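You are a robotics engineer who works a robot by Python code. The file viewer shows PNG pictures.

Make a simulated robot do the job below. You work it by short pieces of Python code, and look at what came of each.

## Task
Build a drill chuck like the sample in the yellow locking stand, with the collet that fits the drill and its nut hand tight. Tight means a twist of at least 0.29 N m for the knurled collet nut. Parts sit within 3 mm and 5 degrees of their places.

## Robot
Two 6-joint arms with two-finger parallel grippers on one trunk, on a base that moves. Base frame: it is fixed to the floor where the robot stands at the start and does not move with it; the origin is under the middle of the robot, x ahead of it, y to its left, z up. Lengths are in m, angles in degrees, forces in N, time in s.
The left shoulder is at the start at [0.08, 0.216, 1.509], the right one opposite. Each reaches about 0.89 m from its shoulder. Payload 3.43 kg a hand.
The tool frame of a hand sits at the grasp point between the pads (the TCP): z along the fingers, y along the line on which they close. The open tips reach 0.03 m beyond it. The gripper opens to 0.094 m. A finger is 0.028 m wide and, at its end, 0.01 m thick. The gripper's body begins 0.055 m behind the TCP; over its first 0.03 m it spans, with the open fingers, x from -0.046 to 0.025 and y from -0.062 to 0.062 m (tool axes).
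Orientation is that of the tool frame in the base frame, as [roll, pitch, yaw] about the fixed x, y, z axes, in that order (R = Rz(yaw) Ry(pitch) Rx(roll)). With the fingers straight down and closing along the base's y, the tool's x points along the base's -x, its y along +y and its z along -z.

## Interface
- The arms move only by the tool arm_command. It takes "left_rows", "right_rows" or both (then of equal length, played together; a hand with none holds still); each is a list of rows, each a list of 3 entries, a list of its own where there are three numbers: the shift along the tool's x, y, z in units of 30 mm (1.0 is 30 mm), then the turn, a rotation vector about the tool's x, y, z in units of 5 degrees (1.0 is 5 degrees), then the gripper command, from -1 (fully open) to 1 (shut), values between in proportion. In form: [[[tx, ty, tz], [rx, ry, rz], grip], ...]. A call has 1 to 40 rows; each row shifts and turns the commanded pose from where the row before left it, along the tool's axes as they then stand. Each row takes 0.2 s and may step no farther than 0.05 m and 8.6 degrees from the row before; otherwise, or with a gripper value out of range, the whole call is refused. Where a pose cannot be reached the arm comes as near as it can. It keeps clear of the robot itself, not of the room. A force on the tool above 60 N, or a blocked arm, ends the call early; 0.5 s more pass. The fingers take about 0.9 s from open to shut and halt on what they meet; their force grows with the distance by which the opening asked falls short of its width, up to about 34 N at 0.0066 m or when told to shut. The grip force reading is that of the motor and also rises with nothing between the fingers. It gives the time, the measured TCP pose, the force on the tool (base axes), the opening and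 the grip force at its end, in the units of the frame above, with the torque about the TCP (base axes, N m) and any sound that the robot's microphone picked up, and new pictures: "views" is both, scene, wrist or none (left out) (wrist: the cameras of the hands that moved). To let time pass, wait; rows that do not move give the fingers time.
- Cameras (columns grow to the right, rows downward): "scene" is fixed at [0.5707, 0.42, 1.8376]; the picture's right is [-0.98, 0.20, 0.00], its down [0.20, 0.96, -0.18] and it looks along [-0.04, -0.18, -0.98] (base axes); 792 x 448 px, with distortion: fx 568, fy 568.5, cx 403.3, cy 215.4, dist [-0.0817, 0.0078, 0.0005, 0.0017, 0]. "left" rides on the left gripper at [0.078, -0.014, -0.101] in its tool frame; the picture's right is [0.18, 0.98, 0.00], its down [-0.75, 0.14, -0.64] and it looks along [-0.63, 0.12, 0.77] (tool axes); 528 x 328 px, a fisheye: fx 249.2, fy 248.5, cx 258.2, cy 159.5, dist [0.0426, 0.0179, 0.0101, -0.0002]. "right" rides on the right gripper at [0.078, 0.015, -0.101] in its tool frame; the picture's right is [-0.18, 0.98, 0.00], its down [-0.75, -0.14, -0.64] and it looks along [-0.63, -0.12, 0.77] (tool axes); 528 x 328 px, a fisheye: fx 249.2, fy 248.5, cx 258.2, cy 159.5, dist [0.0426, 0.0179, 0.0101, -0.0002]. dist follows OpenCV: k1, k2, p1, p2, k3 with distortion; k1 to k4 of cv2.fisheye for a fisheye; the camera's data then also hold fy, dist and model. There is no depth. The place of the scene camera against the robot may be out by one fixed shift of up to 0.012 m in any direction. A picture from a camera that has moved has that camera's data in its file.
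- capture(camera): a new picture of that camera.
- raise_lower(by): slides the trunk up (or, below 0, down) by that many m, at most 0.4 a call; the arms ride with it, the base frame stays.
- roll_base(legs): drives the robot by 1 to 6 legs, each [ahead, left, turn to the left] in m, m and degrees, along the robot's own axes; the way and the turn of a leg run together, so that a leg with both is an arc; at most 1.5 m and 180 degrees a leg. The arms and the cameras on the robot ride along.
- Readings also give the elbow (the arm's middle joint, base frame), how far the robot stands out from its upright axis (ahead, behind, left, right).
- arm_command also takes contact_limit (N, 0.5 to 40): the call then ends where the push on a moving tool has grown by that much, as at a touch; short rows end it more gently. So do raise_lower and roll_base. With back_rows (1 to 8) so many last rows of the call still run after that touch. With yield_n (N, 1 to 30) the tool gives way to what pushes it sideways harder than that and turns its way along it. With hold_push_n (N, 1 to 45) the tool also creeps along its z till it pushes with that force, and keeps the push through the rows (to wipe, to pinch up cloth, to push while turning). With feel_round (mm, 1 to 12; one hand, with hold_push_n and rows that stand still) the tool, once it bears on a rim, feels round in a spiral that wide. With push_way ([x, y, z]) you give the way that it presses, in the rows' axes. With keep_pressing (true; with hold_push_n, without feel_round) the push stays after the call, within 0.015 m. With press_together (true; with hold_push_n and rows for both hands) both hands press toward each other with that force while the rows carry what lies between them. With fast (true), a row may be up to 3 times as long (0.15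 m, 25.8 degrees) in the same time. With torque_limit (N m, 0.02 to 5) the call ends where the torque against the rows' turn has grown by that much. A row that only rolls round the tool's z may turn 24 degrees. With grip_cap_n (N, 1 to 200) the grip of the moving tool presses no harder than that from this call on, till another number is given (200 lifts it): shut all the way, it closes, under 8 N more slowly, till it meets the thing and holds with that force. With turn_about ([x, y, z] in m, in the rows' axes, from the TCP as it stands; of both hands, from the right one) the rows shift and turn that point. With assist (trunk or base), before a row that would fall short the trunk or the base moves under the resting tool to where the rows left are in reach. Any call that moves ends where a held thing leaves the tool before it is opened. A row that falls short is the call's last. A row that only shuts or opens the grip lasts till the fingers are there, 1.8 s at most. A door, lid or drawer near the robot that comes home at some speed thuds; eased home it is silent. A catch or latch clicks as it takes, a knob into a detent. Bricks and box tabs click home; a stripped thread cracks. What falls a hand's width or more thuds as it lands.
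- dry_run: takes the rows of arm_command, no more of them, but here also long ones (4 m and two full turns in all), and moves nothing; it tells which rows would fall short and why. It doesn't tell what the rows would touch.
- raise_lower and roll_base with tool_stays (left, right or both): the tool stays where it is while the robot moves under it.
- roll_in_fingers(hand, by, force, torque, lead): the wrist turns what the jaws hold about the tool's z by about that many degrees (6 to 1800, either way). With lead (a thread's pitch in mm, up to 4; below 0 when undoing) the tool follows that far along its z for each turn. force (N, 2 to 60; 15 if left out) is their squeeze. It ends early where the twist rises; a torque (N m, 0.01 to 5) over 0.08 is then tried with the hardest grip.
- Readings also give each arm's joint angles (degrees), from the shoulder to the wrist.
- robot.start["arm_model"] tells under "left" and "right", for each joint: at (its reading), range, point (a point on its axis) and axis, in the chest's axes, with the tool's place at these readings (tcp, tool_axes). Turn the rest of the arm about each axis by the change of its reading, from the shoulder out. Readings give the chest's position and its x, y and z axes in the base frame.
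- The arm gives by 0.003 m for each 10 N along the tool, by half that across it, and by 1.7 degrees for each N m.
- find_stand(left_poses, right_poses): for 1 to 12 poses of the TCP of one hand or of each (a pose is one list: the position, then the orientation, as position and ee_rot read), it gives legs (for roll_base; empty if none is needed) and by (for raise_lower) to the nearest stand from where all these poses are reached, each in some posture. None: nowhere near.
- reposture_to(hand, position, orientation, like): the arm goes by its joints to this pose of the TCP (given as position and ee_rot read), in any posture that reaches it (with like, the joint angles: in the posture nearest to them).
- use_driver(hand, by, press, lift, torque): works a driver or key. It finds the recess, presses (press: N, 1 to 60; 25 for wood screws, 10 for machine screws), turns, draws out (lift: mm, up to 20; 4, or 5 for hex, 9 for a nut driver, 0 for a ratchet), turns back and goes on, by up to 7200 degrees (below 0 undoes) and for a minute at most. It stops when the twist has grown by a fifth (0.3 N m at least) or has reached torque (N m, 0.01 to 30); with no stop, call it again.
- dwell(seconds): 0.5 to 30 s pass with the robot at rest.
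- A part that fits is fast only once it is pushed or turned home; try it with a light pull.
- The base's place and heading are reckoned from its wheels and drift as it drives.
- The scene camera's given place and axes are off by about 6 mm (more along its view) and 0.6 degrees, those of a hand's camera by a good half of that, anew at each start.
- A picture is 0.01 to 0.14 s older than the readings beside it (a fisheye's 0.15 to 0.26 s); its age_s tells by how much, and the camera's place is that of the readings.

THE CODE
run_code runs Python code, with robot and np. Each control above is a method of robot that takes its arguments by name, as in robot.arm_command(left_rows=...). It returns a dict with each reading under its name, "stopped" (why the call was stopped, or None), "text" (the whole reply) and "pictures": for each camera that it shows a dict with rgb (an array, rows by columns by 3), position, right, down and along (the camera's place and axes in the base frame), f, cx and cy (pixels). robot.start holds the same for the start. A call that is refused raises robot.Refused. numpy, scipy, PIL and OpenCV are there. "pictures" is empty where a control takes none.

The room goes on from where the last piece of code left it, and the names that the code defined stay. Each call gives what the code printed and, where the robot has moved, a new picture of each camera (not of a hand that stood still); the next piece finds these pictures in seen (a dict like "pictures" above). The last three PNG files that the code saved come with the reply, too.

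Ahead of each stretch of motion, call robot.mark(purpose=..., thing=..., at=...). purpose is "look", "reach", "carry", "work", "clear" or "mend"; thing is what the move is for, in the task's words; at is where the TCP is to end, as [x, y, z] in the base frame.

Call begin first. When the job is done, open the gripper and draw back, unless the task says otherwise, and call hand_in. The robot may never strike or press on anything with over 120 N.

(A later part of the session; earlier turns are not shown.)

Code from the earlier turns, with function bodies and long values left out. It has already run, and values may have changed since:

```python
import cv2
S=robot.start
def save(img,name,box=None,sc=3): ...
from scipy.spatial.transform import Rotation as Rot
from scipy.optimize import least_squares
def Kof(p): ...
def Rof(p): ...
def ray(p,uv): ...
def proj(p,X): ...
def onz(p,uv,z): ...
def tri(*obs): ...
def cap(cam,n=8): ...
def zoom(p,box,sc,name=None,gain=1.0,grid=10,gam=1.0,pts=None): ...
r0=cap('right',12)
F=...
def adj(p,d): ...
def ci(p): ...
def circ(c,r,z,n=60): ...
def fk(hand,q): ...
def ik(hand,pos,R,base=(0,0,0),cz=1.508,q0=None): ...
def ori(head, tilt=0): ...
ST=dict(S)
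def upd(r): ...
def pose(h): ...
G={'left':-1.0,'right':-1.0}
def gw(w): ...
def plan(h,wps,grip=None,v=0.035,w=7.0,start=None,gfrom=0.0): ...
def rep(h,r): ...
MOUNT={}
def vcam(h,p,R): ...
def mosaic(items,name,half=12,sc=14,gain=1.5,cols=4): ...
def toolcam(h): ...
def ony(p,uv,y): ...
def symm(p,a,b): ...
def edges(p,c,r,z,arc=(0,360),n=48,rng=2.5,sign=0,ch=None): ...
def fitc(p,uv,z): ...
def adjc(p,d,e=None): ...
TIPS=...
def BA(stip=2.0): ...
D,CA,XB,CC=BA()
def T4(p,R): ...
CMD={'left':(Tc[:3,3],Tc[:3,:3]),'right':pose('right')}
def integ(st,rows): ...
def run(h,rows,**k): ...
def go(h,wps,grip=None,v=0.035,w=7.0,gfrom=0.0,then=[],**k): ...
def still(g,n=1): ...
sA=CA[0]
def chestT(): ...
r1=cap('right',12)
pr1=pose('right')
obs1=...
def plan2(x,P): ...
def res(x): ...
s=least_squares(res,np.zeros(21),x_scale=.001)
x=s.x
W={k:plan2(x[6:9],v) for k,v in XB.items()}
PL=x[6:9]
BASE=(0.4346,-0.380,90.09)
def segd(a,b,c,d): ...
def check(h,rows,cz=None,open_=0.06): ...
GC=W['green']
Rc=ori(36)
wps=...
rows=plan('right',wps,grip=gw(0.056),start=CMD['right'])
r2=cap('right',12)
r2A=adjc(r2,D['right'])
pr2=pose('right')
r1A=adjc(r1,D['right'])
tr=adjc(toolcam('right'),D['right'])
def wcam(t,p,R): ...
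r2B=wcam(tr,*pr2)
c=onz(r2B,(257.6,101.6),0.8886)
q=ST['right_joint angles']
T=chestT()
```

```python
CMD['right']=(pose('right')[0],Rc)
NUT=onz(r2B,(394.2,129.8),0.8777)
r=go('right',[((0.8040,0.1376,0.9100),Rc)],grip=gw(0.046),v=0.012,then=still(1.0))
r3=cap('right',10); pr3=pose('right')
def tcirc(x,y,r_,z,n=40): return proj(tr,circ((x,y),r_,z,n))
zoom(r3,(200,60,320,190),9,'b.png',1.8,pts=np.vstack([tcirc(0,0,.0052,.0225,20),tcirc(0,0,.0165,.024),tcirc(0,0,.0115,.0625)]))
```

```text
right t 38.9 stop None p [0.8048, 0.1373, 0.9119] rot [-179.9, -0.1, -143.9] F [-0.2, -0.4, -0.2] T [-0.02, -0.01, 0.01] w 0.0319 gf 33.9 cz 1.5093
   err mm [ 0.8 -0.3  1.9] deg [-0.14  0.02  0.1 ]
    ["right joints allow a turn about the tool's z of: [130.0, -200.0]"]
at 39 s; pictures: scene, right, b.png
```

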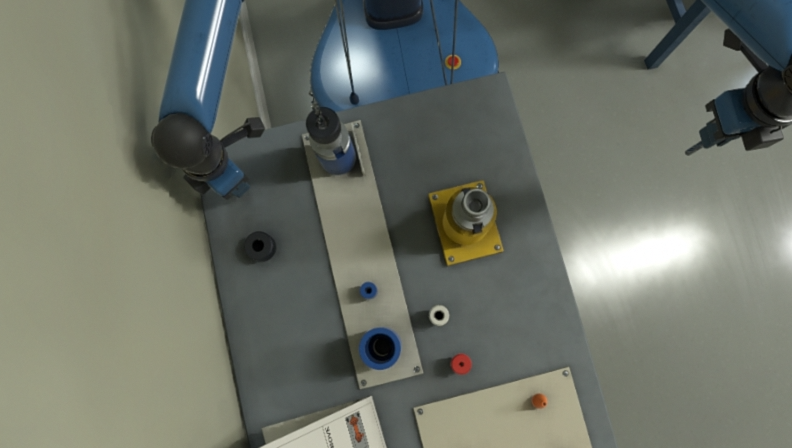

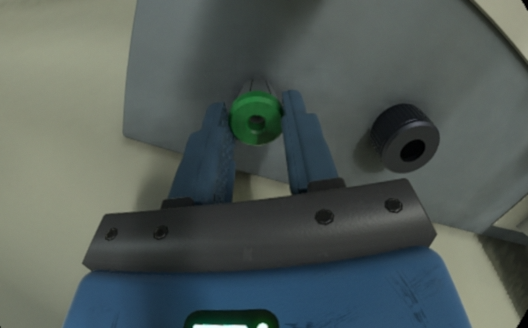

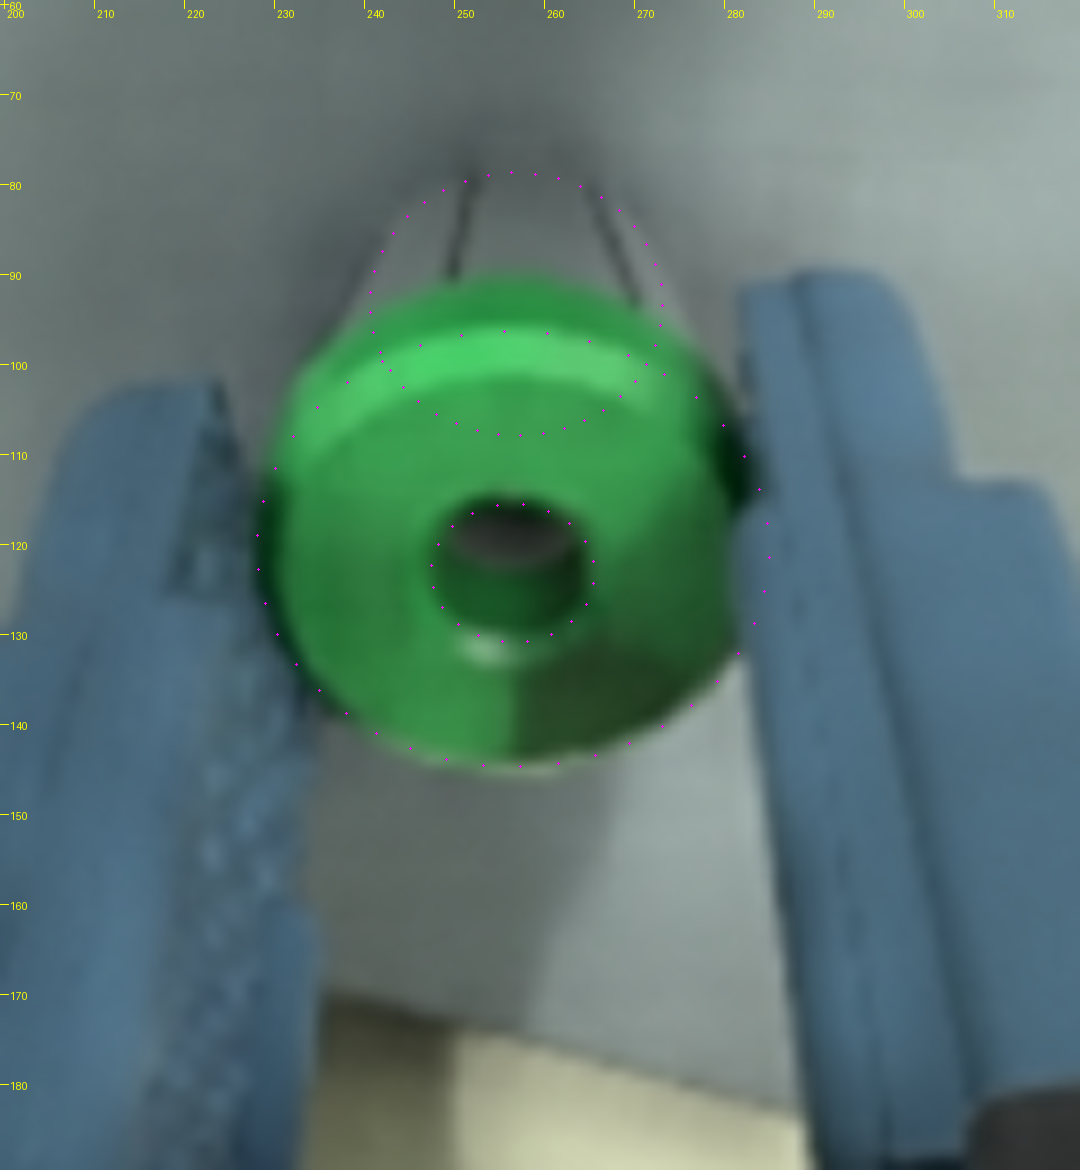

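```python
r1B=wcam(tr,*pr1); print(onz(r1B,(309,69.6),1.0305))
HM=(onz(r1B,(309,69.6),1.0305)+W['hm'])/2
wps=[((0.803,0.142,0.98),Rc),((0.76,0.235,1.08),ori(50)),((0.62,0.30,1.13),ori(70)),((HM[0]+0.03,HM[1]+0.008,1.125),ori(90)),((HM[0],HM[1],1.102),ori(90))]
rows=plan('right',wps,start=CMD['right']); check('right',rows); t=robot.dry_run(right_rows=rows)['text']; print(t)
```

```text
[0.41854301 0.27475333 1.0305    ]
[0.804 0.138 0.923] [ 19.4  18.1  69.7 -87.8  34.6] 0.0 cam 0.051
[0.804 0.139 0.947] [ 19.4  17.8  74.5 -92.3  34.7] 0.0 cam 0.054
[0.803 0.142 0.979] [ 19.2  18.1  79.9 -98.   34.9] 0.0 cam 0.065
[0.799 0.154 1.008] [  18.3   20.1   82.  -102.2   32.6] 0.0 cam 0.074
[0.79  0.178 1.035] [  16.4   24.1   80.7 -104.9   31.1] 0.0 cam 0.07
[0.777 0.207 1.058] [  14.2   28.9   77.3 -106.2   29.9] 0.0 cam 0.073
[0.763 0.232 1.077] [  12.    33.1   73.7 -106.8   28.7] 0.0 cam 0.08
[0.744 0.25  1.092] [   9.8   36.1   71.1 -107.3   26.8] 0.0 cam 0.086
[0.717 0.268 1.107] [   6.8   39.3   68.1 -107.4   25.6] 0.0 cam 0.093
[0.684 0.285 1.119] [   3.4   42.3   64.7 -107.    24.7] 0.0 cam 0.103
[0.649 0.296 1.127] [   0.    44.7   61.7 -106.5   23.8] 0.0 fore 0.109
[0.616 0.3   1.13 ] [  -3.2   45.8   60.2 -106.    22.8] 0.0 fore 0.11
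[0.582 0.299 1.13 ] [  -6.4   46.1   59.5 -105.6   22. ] 0.0 fore 0.111
[0.546 0.296 1.129] [  -9.8   46.6   58.5 -105.1   21.4] 0.0 fore 0.116
[0.51  0.292 1.128] [ -13.2   47.3   56.9 -104.2   20.8] 0.0 fore 0.125
[0.476 0.287 1.127] [ -16.4   48.3   54.8 -103.1   20.1] 0.0 fore 0.136
[0.445 0.282 1.124] [ -19.3   49.4   52.3 -101.6   19.4] 0.0 fore 0.149
[0.427 0.278 1.111] [-21.1  49.6  49.3 -99.   21.1] 0.0 fore 0.153
[0.418 0.275 1.102] [-21.9  49.7  47.5 -97.3  22. ] 0.0 fore 0.155
every row is in reach
at 39 s; pictures: scene
```

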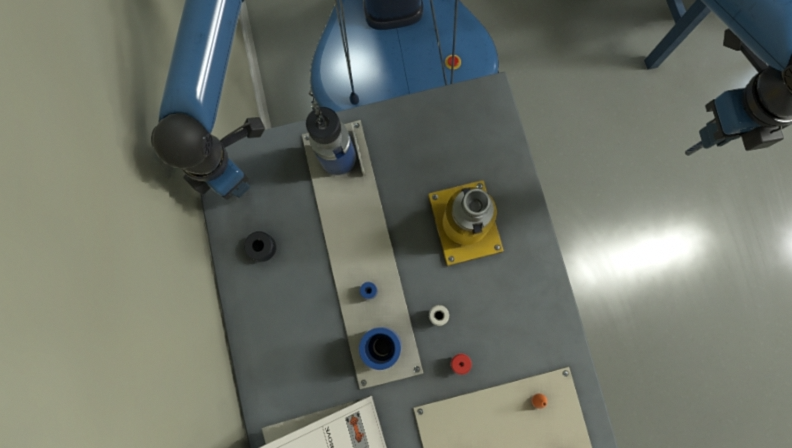

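```python
robot.mark(purpose='carry',thing='green collet into the chuck body',at=[HM[0],HM[1],1.063])
r=run('right',rows)
r4=cap('right',10); pr4=pose('right')
dz=pr4[0][2]-1.0305
zoom(r4,(200,30,320,160),9,'b.png',1.5,pts=np.vstack([tcirc(0,0,.0052,.023,20),tcirc(0,0,.016,dz),tcirc(0,0,.0195,dz),tcirc(0,0,.0315,dz+.052)]))
```

```text
right t 43.1 stop None p [0.4171, 0.2769, 1.1028] rot [179.8, 0.1, -90.3] F [-0.4, 1.1, -2.0] T [0.03, -0.02, -0.03] w 0.0319 gf 34.5 cz 1.5093
   err mm [-1.2  1.8  0.8] deg [ 0.1  0.2 -0.3]
    ["right joints allow a turn about the tool's z of: [150.0, -190.0]"]
at 43 s; pictures: scene, right, b.png
```

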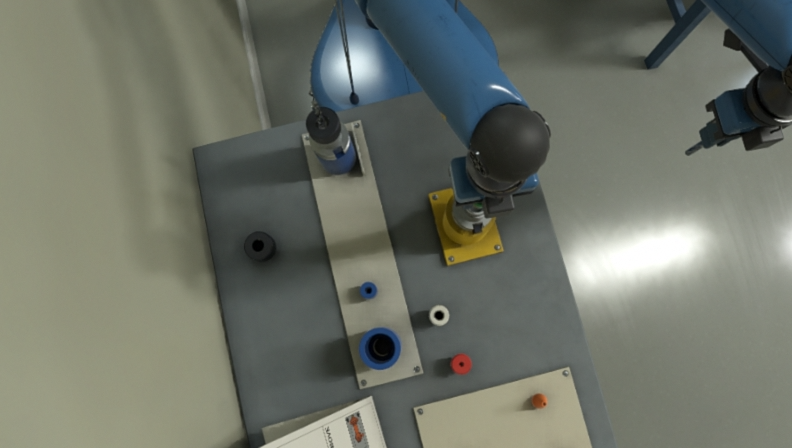

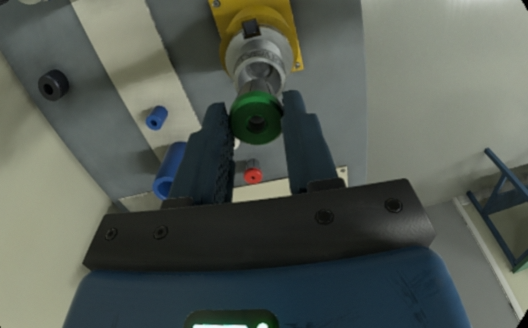

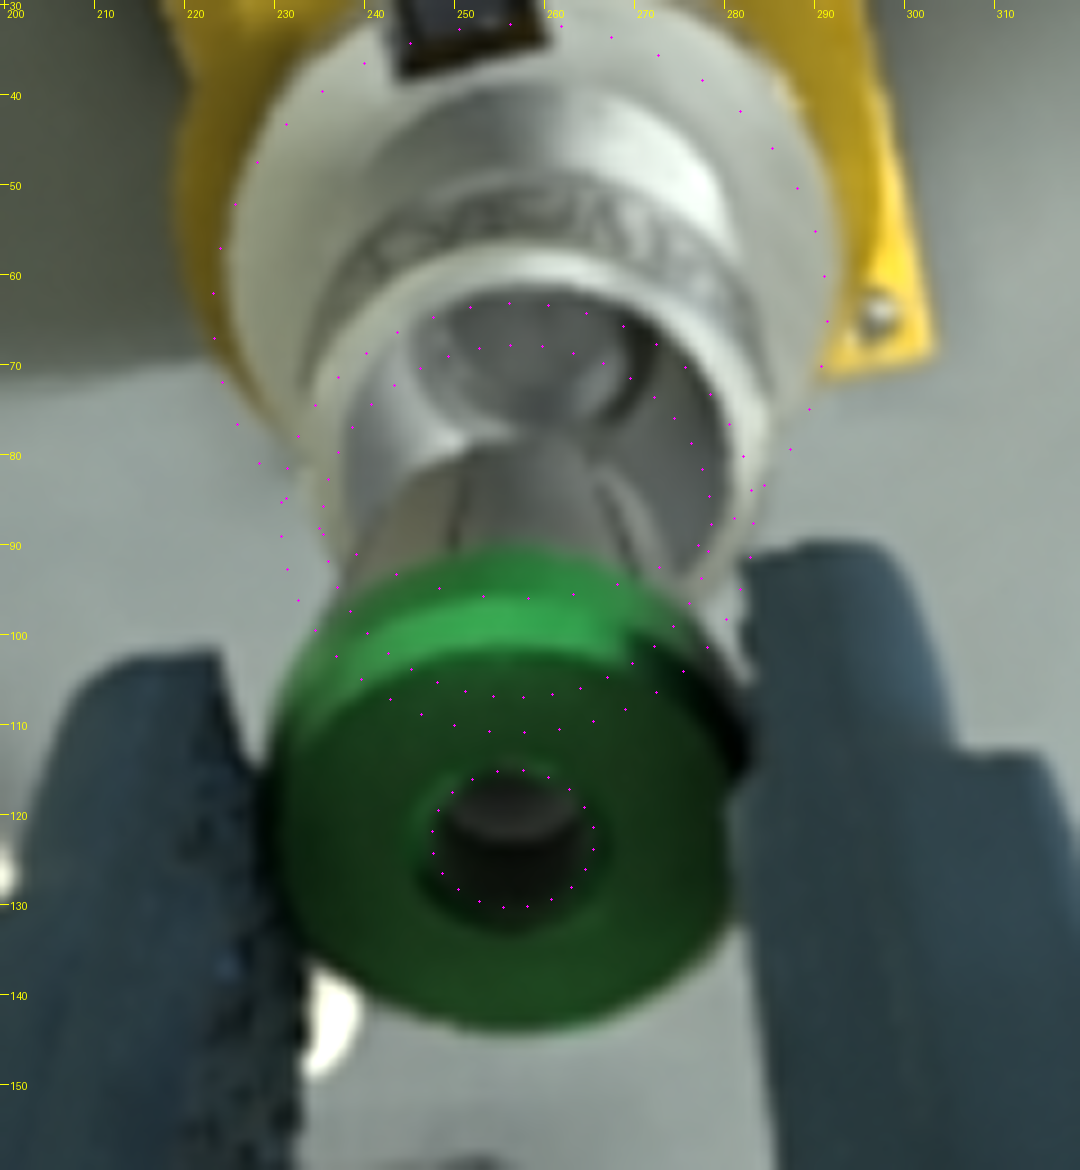

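```python
def tc(t,pic): q=dict(t); q['f32']=pic['f32']; q['rgb']=pic['rgb']; return q
t4=tc(tr,r4)
m=[(237.3,82),(239,74),(245,66),(252,62),(259,61.2),(266,62.5),(273,67),(278,74),(280.3,82),(279,91)]
for z in (dz-.003,dz,dz+.003): print(z,fitc(t4,m,z))
print(fitc(t4,[(224.3,60),(226,49),(232,39.5),(240,33),(272,31.3),(283,38),(290,48),(292.7,58),(228,73)],dz+.052))
f,_=fitc(t4,m,dz); off=pr4[1]@np.array([f[0],f[1],0]); off[2]=0; print(off)
c=CMD['right'][0]+off*0.9
r=go('right',[((c[0],c[1],1.097),ori(90)),((c[0],c[1],1.078),ori(90))],v=0.005,contact_limit=4)
r5=cap('right',10); pr5=pose('right'); dz=pr5[0][2]-1.0305
zoom(r5,(200,30,320,160),9,'b.png',1.5,pts=np.vstack([tcirc(0,0,.0052,.023,20),tcirc(0,0,.016,dz),tcirc(0,0,.0195,dz),tcirc(0,0,.0315,dz+.052)]))
```

```text
0.06930000000000003 (array([0.00595734, 0.00247628, 0.01549004]), np.float64(0.00039371927585773927))
0.07230000000000003 (array([0.00474264, 0.00225161, 0.01576441]), np.float64(0.0004010508102610598))
0.07530000000000003 (array([0.00352795, 0.00202695, 0.01603879]), np.float64(0.00040838539649402445))
(array([0.00384414, 0.00173611, 0.03120156]), np.float64(0.0003260963607620781))
[-0.0022764  -0.00473079  0.        ]
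right t 45.6 stop None p [0.4169, 0.2728, 1.0801] rot [179.9, 0.2, -90.3] F [0.1, 3.0, -0.1] T [0.13, -0.03, -0.01] w 0.0319 gf 34.2 cz 1.5084
   err mm [0.7 1.9 2.1] deg [ 0.2  0.1 -0.3]
    ["right joints allow a turn about the tool's z of: [150.0, -190.0]"]
at 46 s; pictures: scene, right, b.png
```

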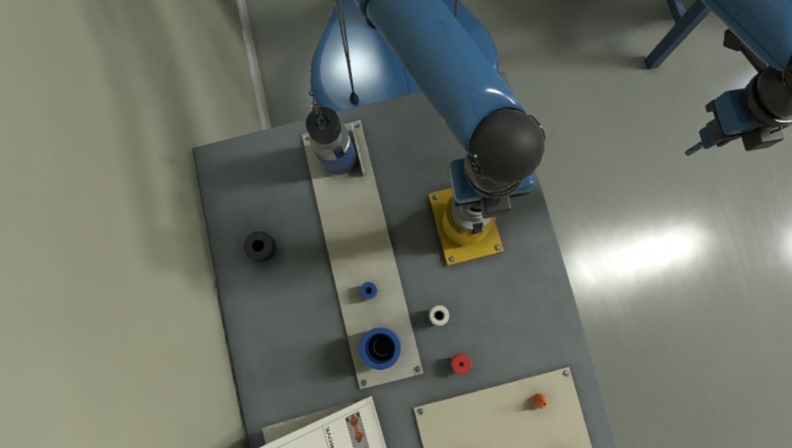

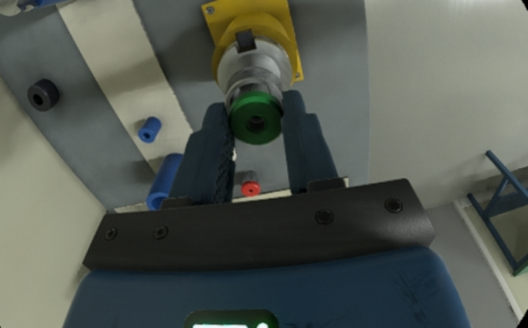

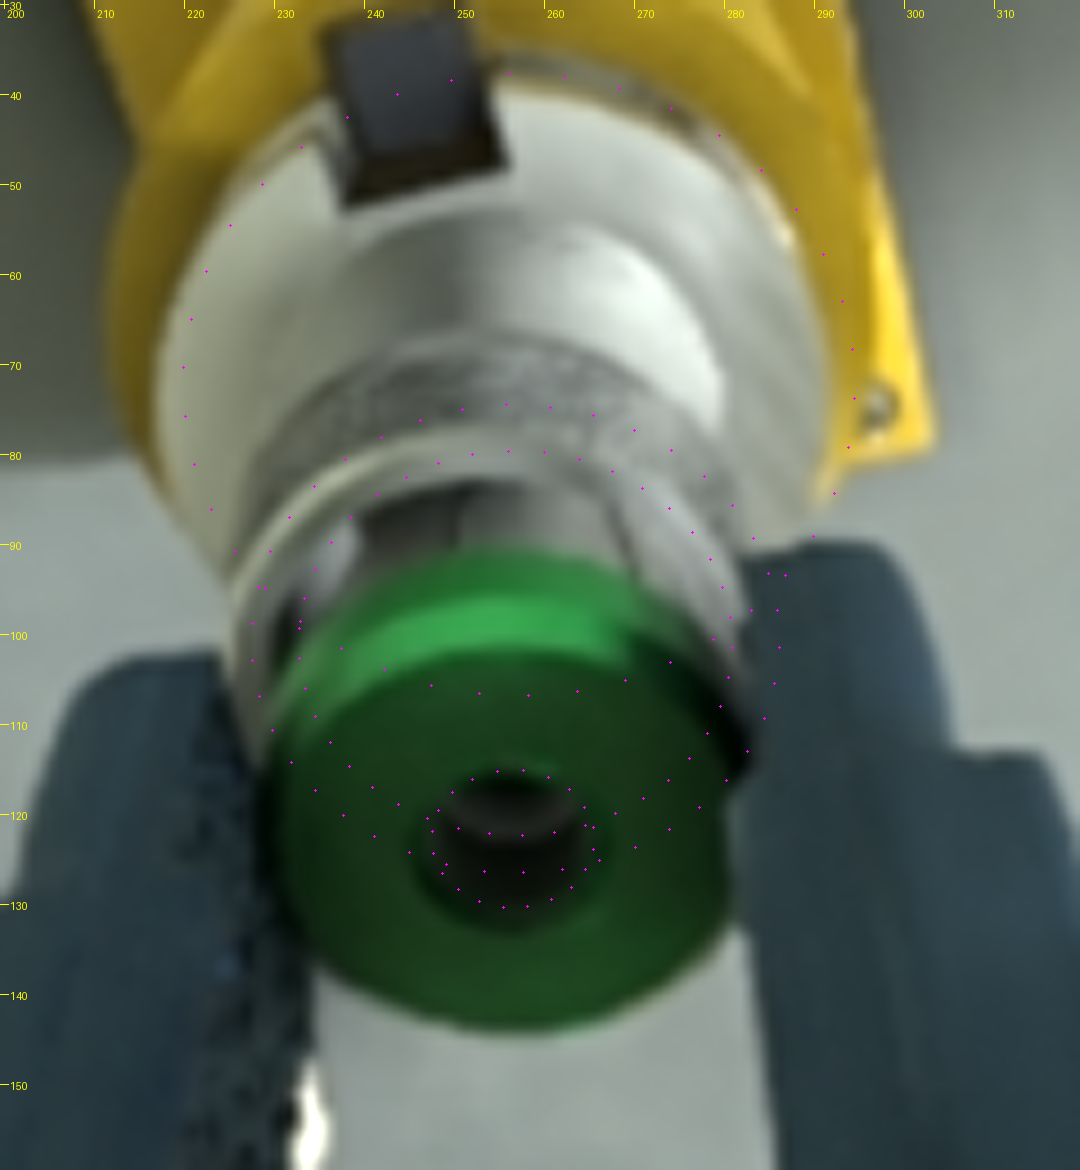

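```python
r5b=cap('right',4)
print(np.abs(r5b['f32']-r5['f32']).mean(), cv2.phaseCorrelate(r5['f32'][0:80,200:320].mean(2),r5b['f32'][0:80,200:320].mean(2)), r5b['age_s'],r5b['r'])
mosaic([(r4,uv) for uv in [(48,88),(154,122),(254,177),(297.3,64.3),(217.5,4),(342.5,172)]]+[(r5,uv) for uv in [(37,100),(146,135),(251.5,191),(296.7,75),(211,11),(344.5,182)]],'c.png',gain=1.6,cols=6,sc=11)
```

```text
0.6700821092017738 ((-0.01677545905186406, 0.0029760793298478916), 0.997825634396572) 0.204 {'stopped': None, 'text': 'taken', 'taken': ''}
at 46 s; pictures: c.png
```

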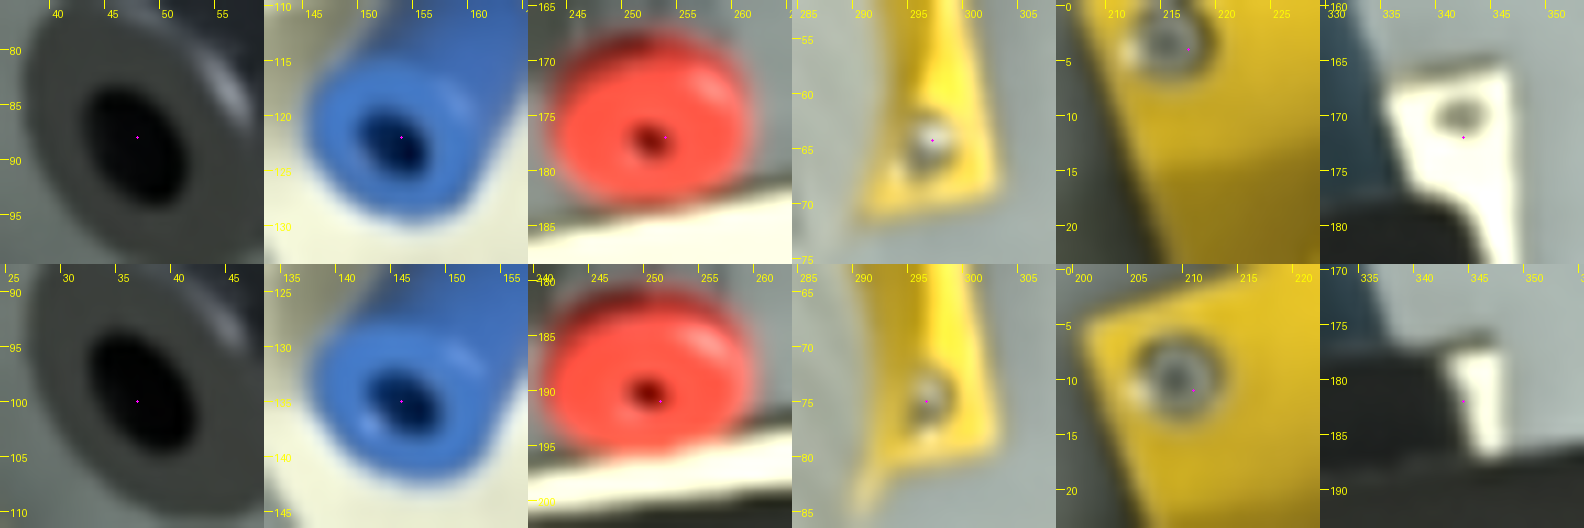

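```python
def pnp(t,obs,p,R):
    def f(x): c=wcam(t,p+x[:3],Rot.from_rotvec(x[3:]).as_matrix()@R); return np.r_[np.concatenate([proj(c,W[k])-uv for k,uv in obs.items()])/0.4,x[3:]/0.01]
    s=least_squares(f,np.zeros(6),x_scale=.001); print((p+s.x[:3]).round(4),'d mm',(s.x[:3]*1000).round(1),np.degrees(s.x[3:]).round(2),'cost',round(s.cost,1)); return p+s.x[:3],Rot.from_rotvec(s.x[3:]).as_matrix()@R
o4=dict(nut=(47.8,88.8),dpot=(153.4,122.8),red=(252.4,177.3),ys_near_l=(297,64.6),ys_far_r=(215.8,3.2),pl_nr=(342.3,170.2))
o5=dict(nut=(37.4,100.3),dpot=(146.2,135.2),red=(250.5,190.2),ys_near_l=(296.7,75),ys_far_r=(209.5,9.8))
pnp(tr,obs1,*pr1); a=pnp(tr,o4,*pr4); b=pnp(tr,o5,*pr5)
print(a[0]+a[1]@[0.0047,0.00225,0.0723], b[0]+b[1]@[-0.0023,-0.0018,dz])
for c,(p,R) in ((r4,pr4),(r5,pr5)): print(c['position'],R.T@(c['position']-p), np.degrees(Rot.from_matrix((R.T@Rof(c))@MOUNT['right'][1].T).as_rotvec()))
print(ST['text'])
```

```text
[0.4676 0.2571 1.1725] d mm [-0.4  0.9 -0.7] [ 0.05  0.14 -0.  ] cost 2.6
[0.4202 0.2784 1.1057] d mm [3.1 1.5 2.9] [ 0.05 -0.15  0.17] cost 5.0
[0.4152 0.2733 1.077 ] d mm [-1.7  0.5 -3.1] [ 0.29 -0.2  -0.07] cost 2.5
[0.41783511 0.27387896 1.03336704] [0.41708133 0.27597476 1.02740984]
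[0.4037 0.1984 1.2054] [ 0.0783899   0.01334733 -0.10269101] [ 0.06323487  0.21060102 -0.04599906]
[0.4029 0.1944 1.1803] [ 0.07812199  0.01376465 -0.10044944] [-0.10883801 -0.03912096 -0.08450966]
clock: 45.6
left_position: [0.0773, 0.2487, 1.1007]
left_ee_rot: [180.0, 0.1, -90.1]
left_ft_force: [-0.1, -0.2, -0.7]
left_wrist_torque: [-0.03, 0.0, -0.01]
left_gripper_width: 0.0092
left_gripper_force: 33.4
left_joint angles: [14.6, 38.2, 0.0, 69.1, 0.2, -107.2, -14.7]
left_elbow: [0.1552, -0.0576, 1.2449]
right_position: [0.4169, 0.2728, 1.0801]
right_ee_rot: [179.9, 0.2, -90.3]
right_ft_force: [0.1, 3.0, -0.1]
right_wrist_torque: [0.13, -0.03, -0.01]
right_gripper_width: 0.0319
right_gripper_force: 34.2
right_joint angles: [-22.2, 49.1, 0.0, 45.1, 0.0, -93.9, 22.5]
right_elbow: [0.5402, -0.0237, 1.3001]
right joints allow a turn about the tool's z of: [150.0, -190.0]
trunk travel left (down, up): [-0.84, 0.0]
robot x, y, heading: [0.4352, -0.3806, 90.0]
stands out: [0.703, 0.378, 0.406, 0.368]
chest position: [0.4372, -0.3795, 1.5084]
chest axes: [[-0.0011, 1.0, -0.0009], [-1.0, -0.0011, 0.0001], [0.0001, 0.0009, 1.0]]
at 46 s; pictures: none, as the robot has not moved
```

```python
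c=CMD['right'][0]+[0.0014,0.0020,0]
r=go('right',[((c[0],c[1],1.074),ori(90)),((c[0],c[1],1.055),ori(90))],v=0.003,contact_limit=7,then=still(1.0,2))
r6=cap('right',10); pr6=pose('right'); dz=pr6[0][2]-1.0305
zoom(r6,(200,40,320,170),9,'b.png',1.6,pts=np.vstack([tcirc(0,0,.0052,.023,20),tcirc(0,0,.016,dz),tcirc(0,0,.0195,dz),tcirc(0,0,.0315,dz+.052)]))
l11=cap('left',8); zoom(l11,(0,20,90,130),9,'a.png',1.5)
```

```text
right t 48.1 stop stopped in row 10 (right hand): the force on the tool changed by as much as was asked; the commanded pose now lies on the row's line, as far along as the tool got p [0.4186, 0.2739, 1.0627] rot [179.8, 0.0, -90.2] F [0.2, 1.2, -2.0] T [0.08, -0.02, -0.01] w 0.0319 gf 34.6 cz 1.5085
    ["right joints allow a turn about the tool's z of: [150.0, -190.0]", "stopped in row 10 (right hand): the force on the tool changed by as much as was asked; the commanded pose now lies on the row's line, as far along as the tool got"]
at 48 s; pictures: scene, right, b.png, a.png
```

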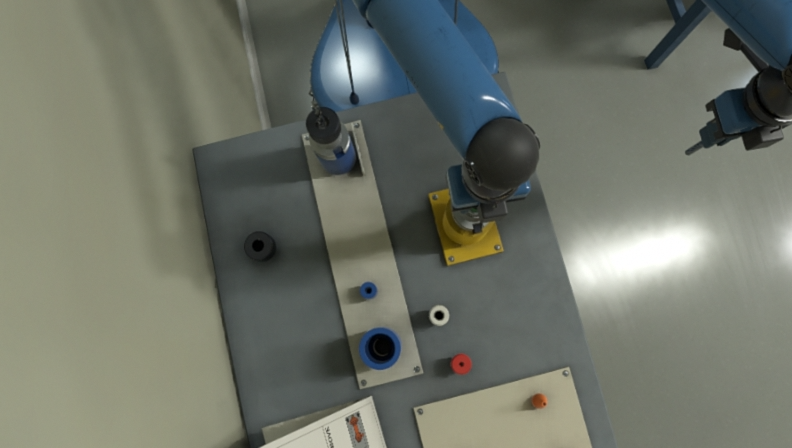

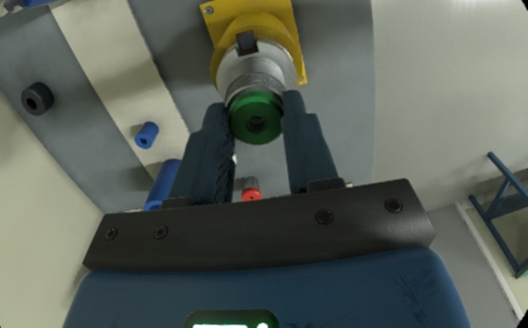

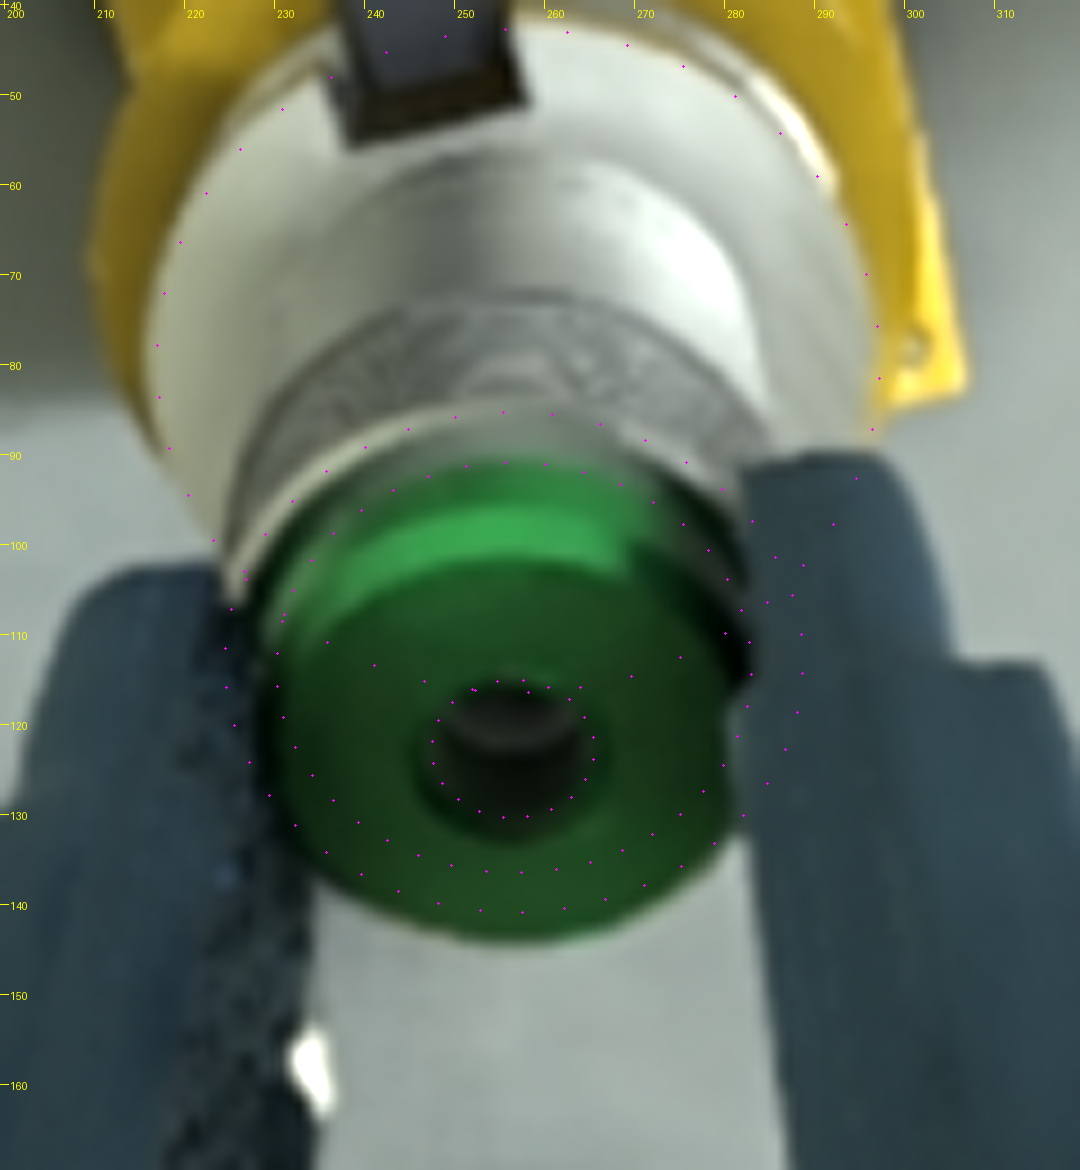

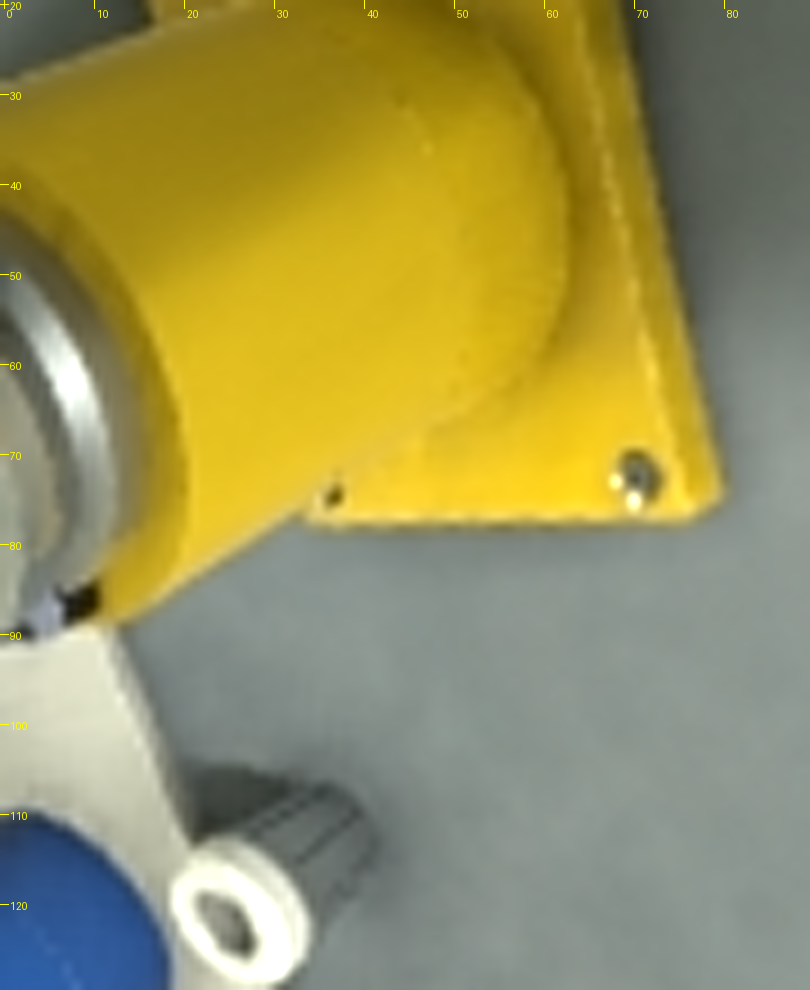

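```python
HR=np.array([c[0],c[1]]); CMD['right']=(np.array([c[0],c[1],1.0617]),ori(90))
CMD['left']=(np.array([0.0765,0.2490,1.1005]),ori(90))
Rn=ori(50)
rr=plan('right',[((HR[0],HR[1],1.09),ori(90)),((HR[0]+0.06,HR[1]+0.005,1.115),ori(86)),((0.62,0.29,1.11),ori(70)),((0.745,0.265,1.05),ori(54)),((NUT[0],NUT[1],0.962),Rn)],grip=gw(0.07),start=CMD['right'])
check('right',rr); print(robot.dry_run(right_rows=rr)['text'])
rl=plan('left',[((0.25,0.265,1.15),ori(90)),((0.418,0.274,1.156),ori(90))],v=0.028,start=CMD['left'])
print(len(rr),len(rl),robot.dry_run(left_rows=rl)['text'])
sv=CMD['right']; CMD['right']=(np.array([NUT[0],NUT[1],0.89]),Rn); check('right',still(0),cz=1.44); CMD['right']=sv
```

```text
[0.418 0.273 1.075] [-22.   49.4  43.4 -92.8  22.1] 0.0 fore 0.149
[0.418 0.273 1.093] [-21.9  49.1  47.2 -96.4  22.4] 0.0 fore 0.152
[0.448 0.275 1.11 ] [ -19.3   47.2   53.9 -101.1   21.8] 0.0 fore 0.14
[0.485 0.279 1.115] [ -15.9   45.5   58.2 -103.7   20.8] 0.0 fore 0.125
[0.518 0.282 1.115] [ -12.7   44.4   60.1 -104.5   21.4] 0.0 fore 0.113
[0.553 0.286 1.114] [  -9.4   43.8   61.2 -104.9   21.9] 0.0 fore 0.104
[0.587 0.289 1.112] [  -6.1   43.4   61.6 -105.    22.3] 0.0 fore 0.099
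[0.62 0.29 1.11] [  -2.9   43.    61.9 -104.9   22.9] 0.0 cam 0.097
[0.653 0.287 1.104] [   0.3   42.1   62.4 -104.6   23.5] 0.0 cam 0.089
[0.687 0.281 1.091] [   3.7   40.7   62.8 -103.5   24. ] 0.0 cam 0.081
[0.718 0.273 1.074] [   6.8   39.3   62.2 -101.5   24.7] 0.0 cam 0.076
[0.742 0.266 1.054] [  9.3  38.3  60.4 -98.7  26.1] 0.0 cam 0.076
[0.758 0.262 1.03 ] [ 10.9  38.   56.8 -94.8  26.3] 0.0 cam 0.077
[0.77  0.258 0.999] [ 12.2  38.3  50.4 -88.8  26.4] 0.0 cam 0.081
[0.776 0.256 0.975] [ 12.9  39.3  44.3 -83.6  26.8] 0.0 cam 0.072
[0.778 0.255 0.962] [ 13.1  40.2  40.4 -80.5  27. ] 0.0 cam 0.068
every row is in reach
16 15 left hand would fall short: row 11, 12, 13, 14, 15 (row 11: the arm would meet the other arm; short by 0.009 m and 0.0 degrees; no clear posture reaches the last pose from here; it does with the base 0.0 m ahead and -0.1 to the left; with assist the robot looks for a place from which the rows are in reach)
[0.778 0.255 0.89 ] [ 13.1  40.5  39.1 -79.6  27. ] 0.0 cam 0.059
at 48 s; pictures: scene
```

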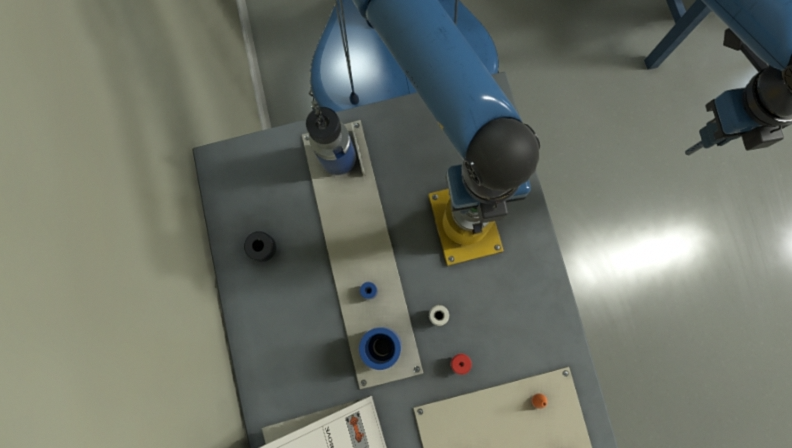

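```python
def both(rl,rr,**k):
    r=upd(robot.arm_command(left_rows=rl,right_rows=rr,**k))
    for h,rows in(('left',rl),('right',rr)):
        G[h]=rows[-1][2]; rep(h,r); CMD[h]=pose(h) if r['stopped'] else integ(CMD[h],rows); print('   err',((pose(h)[0]-CMD[h][0])*1000).round(1))
    print([l for l in r['text'].split('\n') if l.split(':')[0] not in S]); return r
rl2=still(1.0,1)+rl+still(1.0,2); rr2=rr+still(rr[-1][2],2)
t=robot.dry_run(left_rows=rl2,right_rows=rr2)['text']; print(t)
if t.startswith('every'):
    robot.mark(purpose='clear',thing='green collet',at=[HR[0],HR[1],1.062])
    run('right',still(gw(0.05)))
    robot.mark(purpose='carry',thing='drill into the green collet (right hand on to the collet nut)',at=[0.418,0.274,1.092])
    r=both(rl2,rr2)
    l12=cap('left',12); pl12=pose('left'); r7=cap('right',10); pr7=pose('right')
    zoom(l12,(220,35,295,115),14,'b.png',1.6,5)
```

```text
every row is in reach
right t 49.6 stop None p [0.4199, 0.2737, 1.0622] rot [179.8, 0.0, -90.3] F [0.7, 0.6, -0.1] T [0.01, 0.01, 0.01] w 0.0502 gf 0.0 cz 1.5085
   err mm [2.3 0.8 0.5] deg [ 0.   0.2 -0.3]
    ['left_mean force: [0.02, 0.04, -0.65]', 'right_mean force: [0.17, 0.61, 0.26]', "right joints allow a turn about the tool's z of: [150.0, -190.0]"]
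left t 53.4 stop None p [0.4187, 0.2719, 1.1571] rot [-179.9, 0.1, -90.1] F [0.3, 0.3, -0.5] T [-0.01, 0.0, 0.01] w 0.0092 gf 33.9 cz 1.5085
   err [ 0.7 -2.1  1.1]
right t 53.4 stop None p [0.7818, 0.2545, 0.9613] rot [179.8, 0.1, -130.0] F [0.0, 0.7, -0.3] T [-0.02, -0.01, -0.01] w 0.07 gf 0.1 cz 1.5085
   err [ 3.7 -0.2 -0.7]
['left_mean force: [0.17, -0.3, -0.18]', 'right_mean force: [-0.01, -0.14, -0.11]', "left joints allow a turn about the tool's z of: [190.0, -150.0]", "right joints allow a turn about the tool's z of: [140.0, -200.0]"]
at 53 s; pictures: scene, right, left, b.png
```

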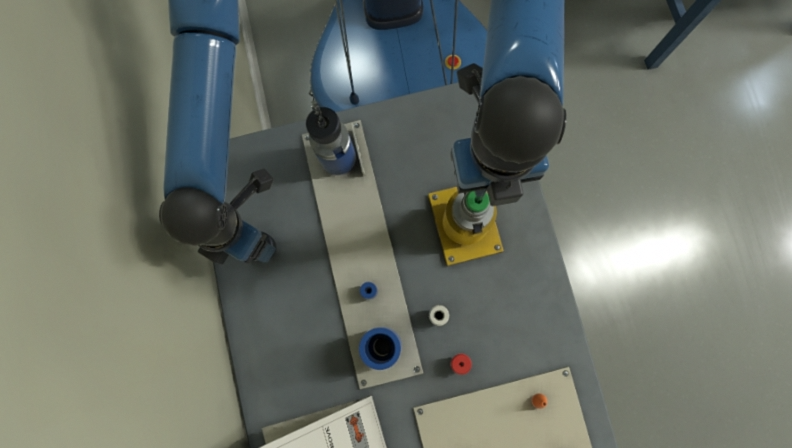

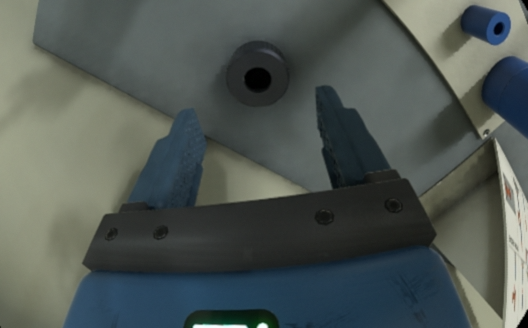

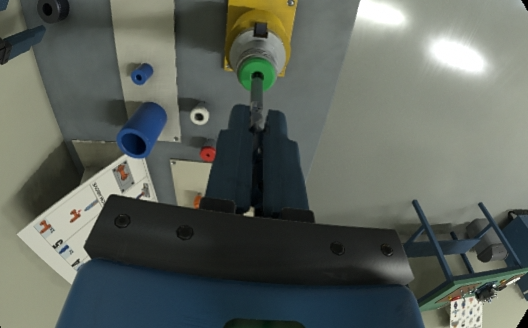

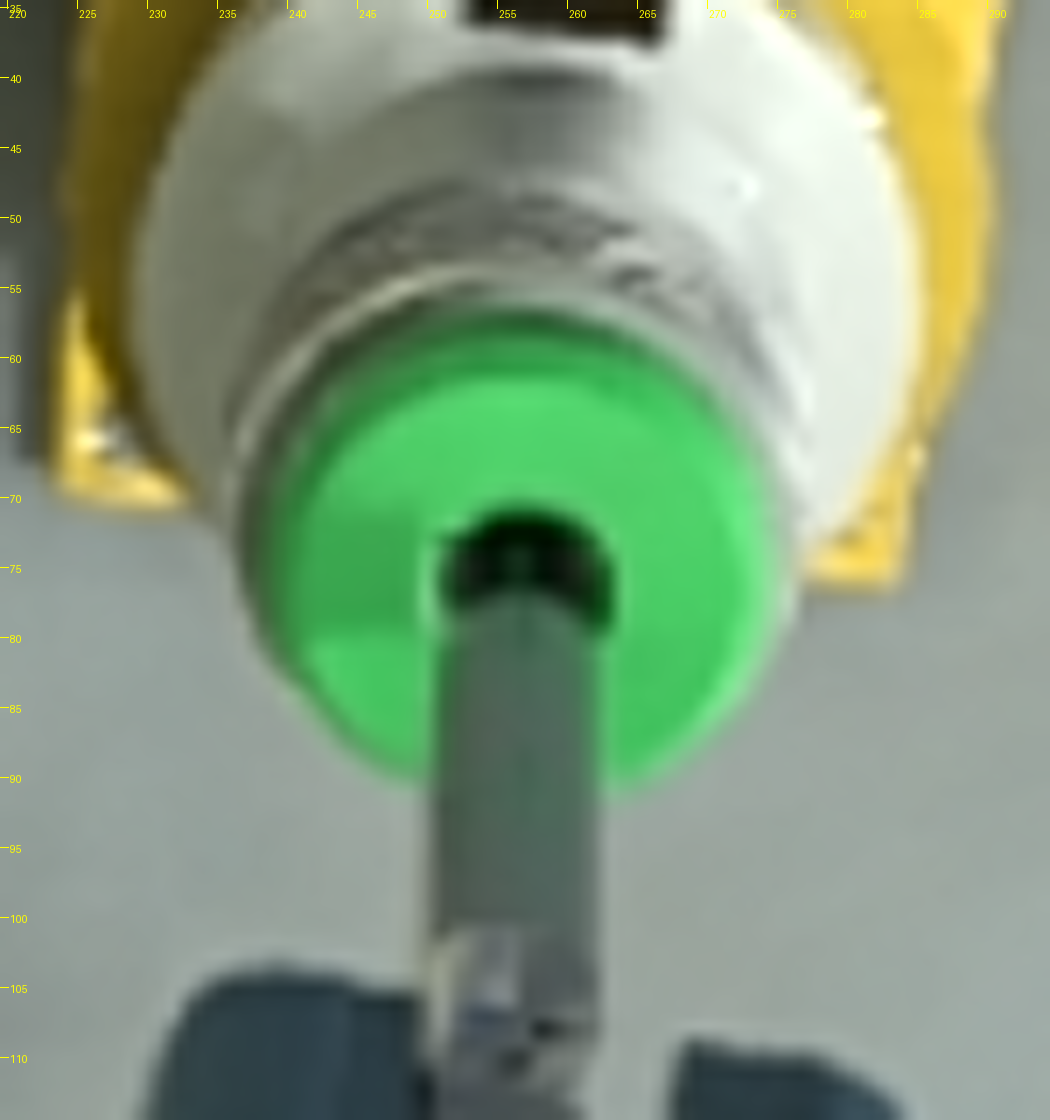

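```python
tl=adjc(toolcam('left'),D['left']); t12=tc(tl,l12)
for z in (0.114,0.117,0.120):
    c=onz(tl,(257,76.3),z); print(z,c.round(4),fitc(t12,edges(t12,c,.0055,z,arc=(-100,100),sign=1,ch=(0,1,0),rng=1.5),z),fitc(t12,np.vstack([edges(t12,c,.0165,z+.002,arc=a,sign=-1,ch=(-1,2,-1)) for a in((80,150),(210,280))]),z+.002))
for z in (0.095,0.100,0.1045): print(z,onz(tl,(256.5,76.7),z)-[.0048,0,0])
print('pot hole at grasp',onz(tl,(256.3,99.5),0.068))
print('shank mid',[ (onz(tl,(u,v),z)).round(4) for u,v,z in ((256.3,84,.1),(255.9,100,.068))])
```

```text
0.114 [0.001  0.0002 0.114 ] (array([0.00045865, 0.00043271, 0.00568665]), np.float64(0.00010673377800254662)) (array([6.41475062e-04, 4.76787698e-05, 1.62801808e-02]), np.float64(0.00013386423733017039))
0.117 [-1.00e-04  4.00e-04  1.17e-01] (array([-0.00069239,  0.00061944,  0.00577259]), np.float64(0.00011316728450069095)) (array([-0.00050636,  0.00021755,  0.01650864]), np.float64(0.00013451864576965927))
0.12 [-0.0013  0.0006  0.12  ] (array([-0.0018514 ,  0.00078971,  0.00586673]), np.float64(0.00011276035863508212)) (array([-0.00164033,  0.00038071,  0.01673276]), np.float64(0.00012942215434730582))
0.095 [ 0.00301615 -0.00121535  0.095     ]
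0.1 [ 0.00110613 -0.00093349  0.1       ]
0.1045 [-0.00061288 -0.00067983  0.1045    ]
pot hole at grasp [0.00027821 0.00041345 0.068     ]
shank mid [array([-0.0007,  0.0001,  0.1   ]), array([-0.0002,  0.0002,  0.068 ])]
at 53 s; pictures: none, as the robot has not moved
```

```python
c=CMD['left'][0]+[-0.0006,0.0003,0]; HL=c[:2].copy()
r=go('left',[((*HL,1.150),ori(90)),((*HL,1.082),ori(90))],v=0.004,contact_limit=5,then=still(1.0,2))
l13=cap('left',10); pl13=pose('left')
zoom(l13,(210,35,310,150),10,'b.png',1.6,5)
```

```text
left t 58.0 stop stopped in row 20 (left hand): the force on the tool changed by as much as was asked; the commanded pose now lies on the row's line, as far along as the tool got p [0.4191, 0.2735, 1.0911] rot [180.0, 0.0, -90.1] F [0.3, -1.5, 1.3] T [-0.02, 0.03, 0.01] w 0.0092 gf 33.8 cz 1.5085
    ["left joints allow a turn about the tool's z of: [190.0, -150.0]", "stopped in row 20 (left hand): the force on the tool changed by as much as was asked; the commanded pose now lies on the row's line, as far along as the tool got"]
at 58 s; pictures: scene, left, b.png
```

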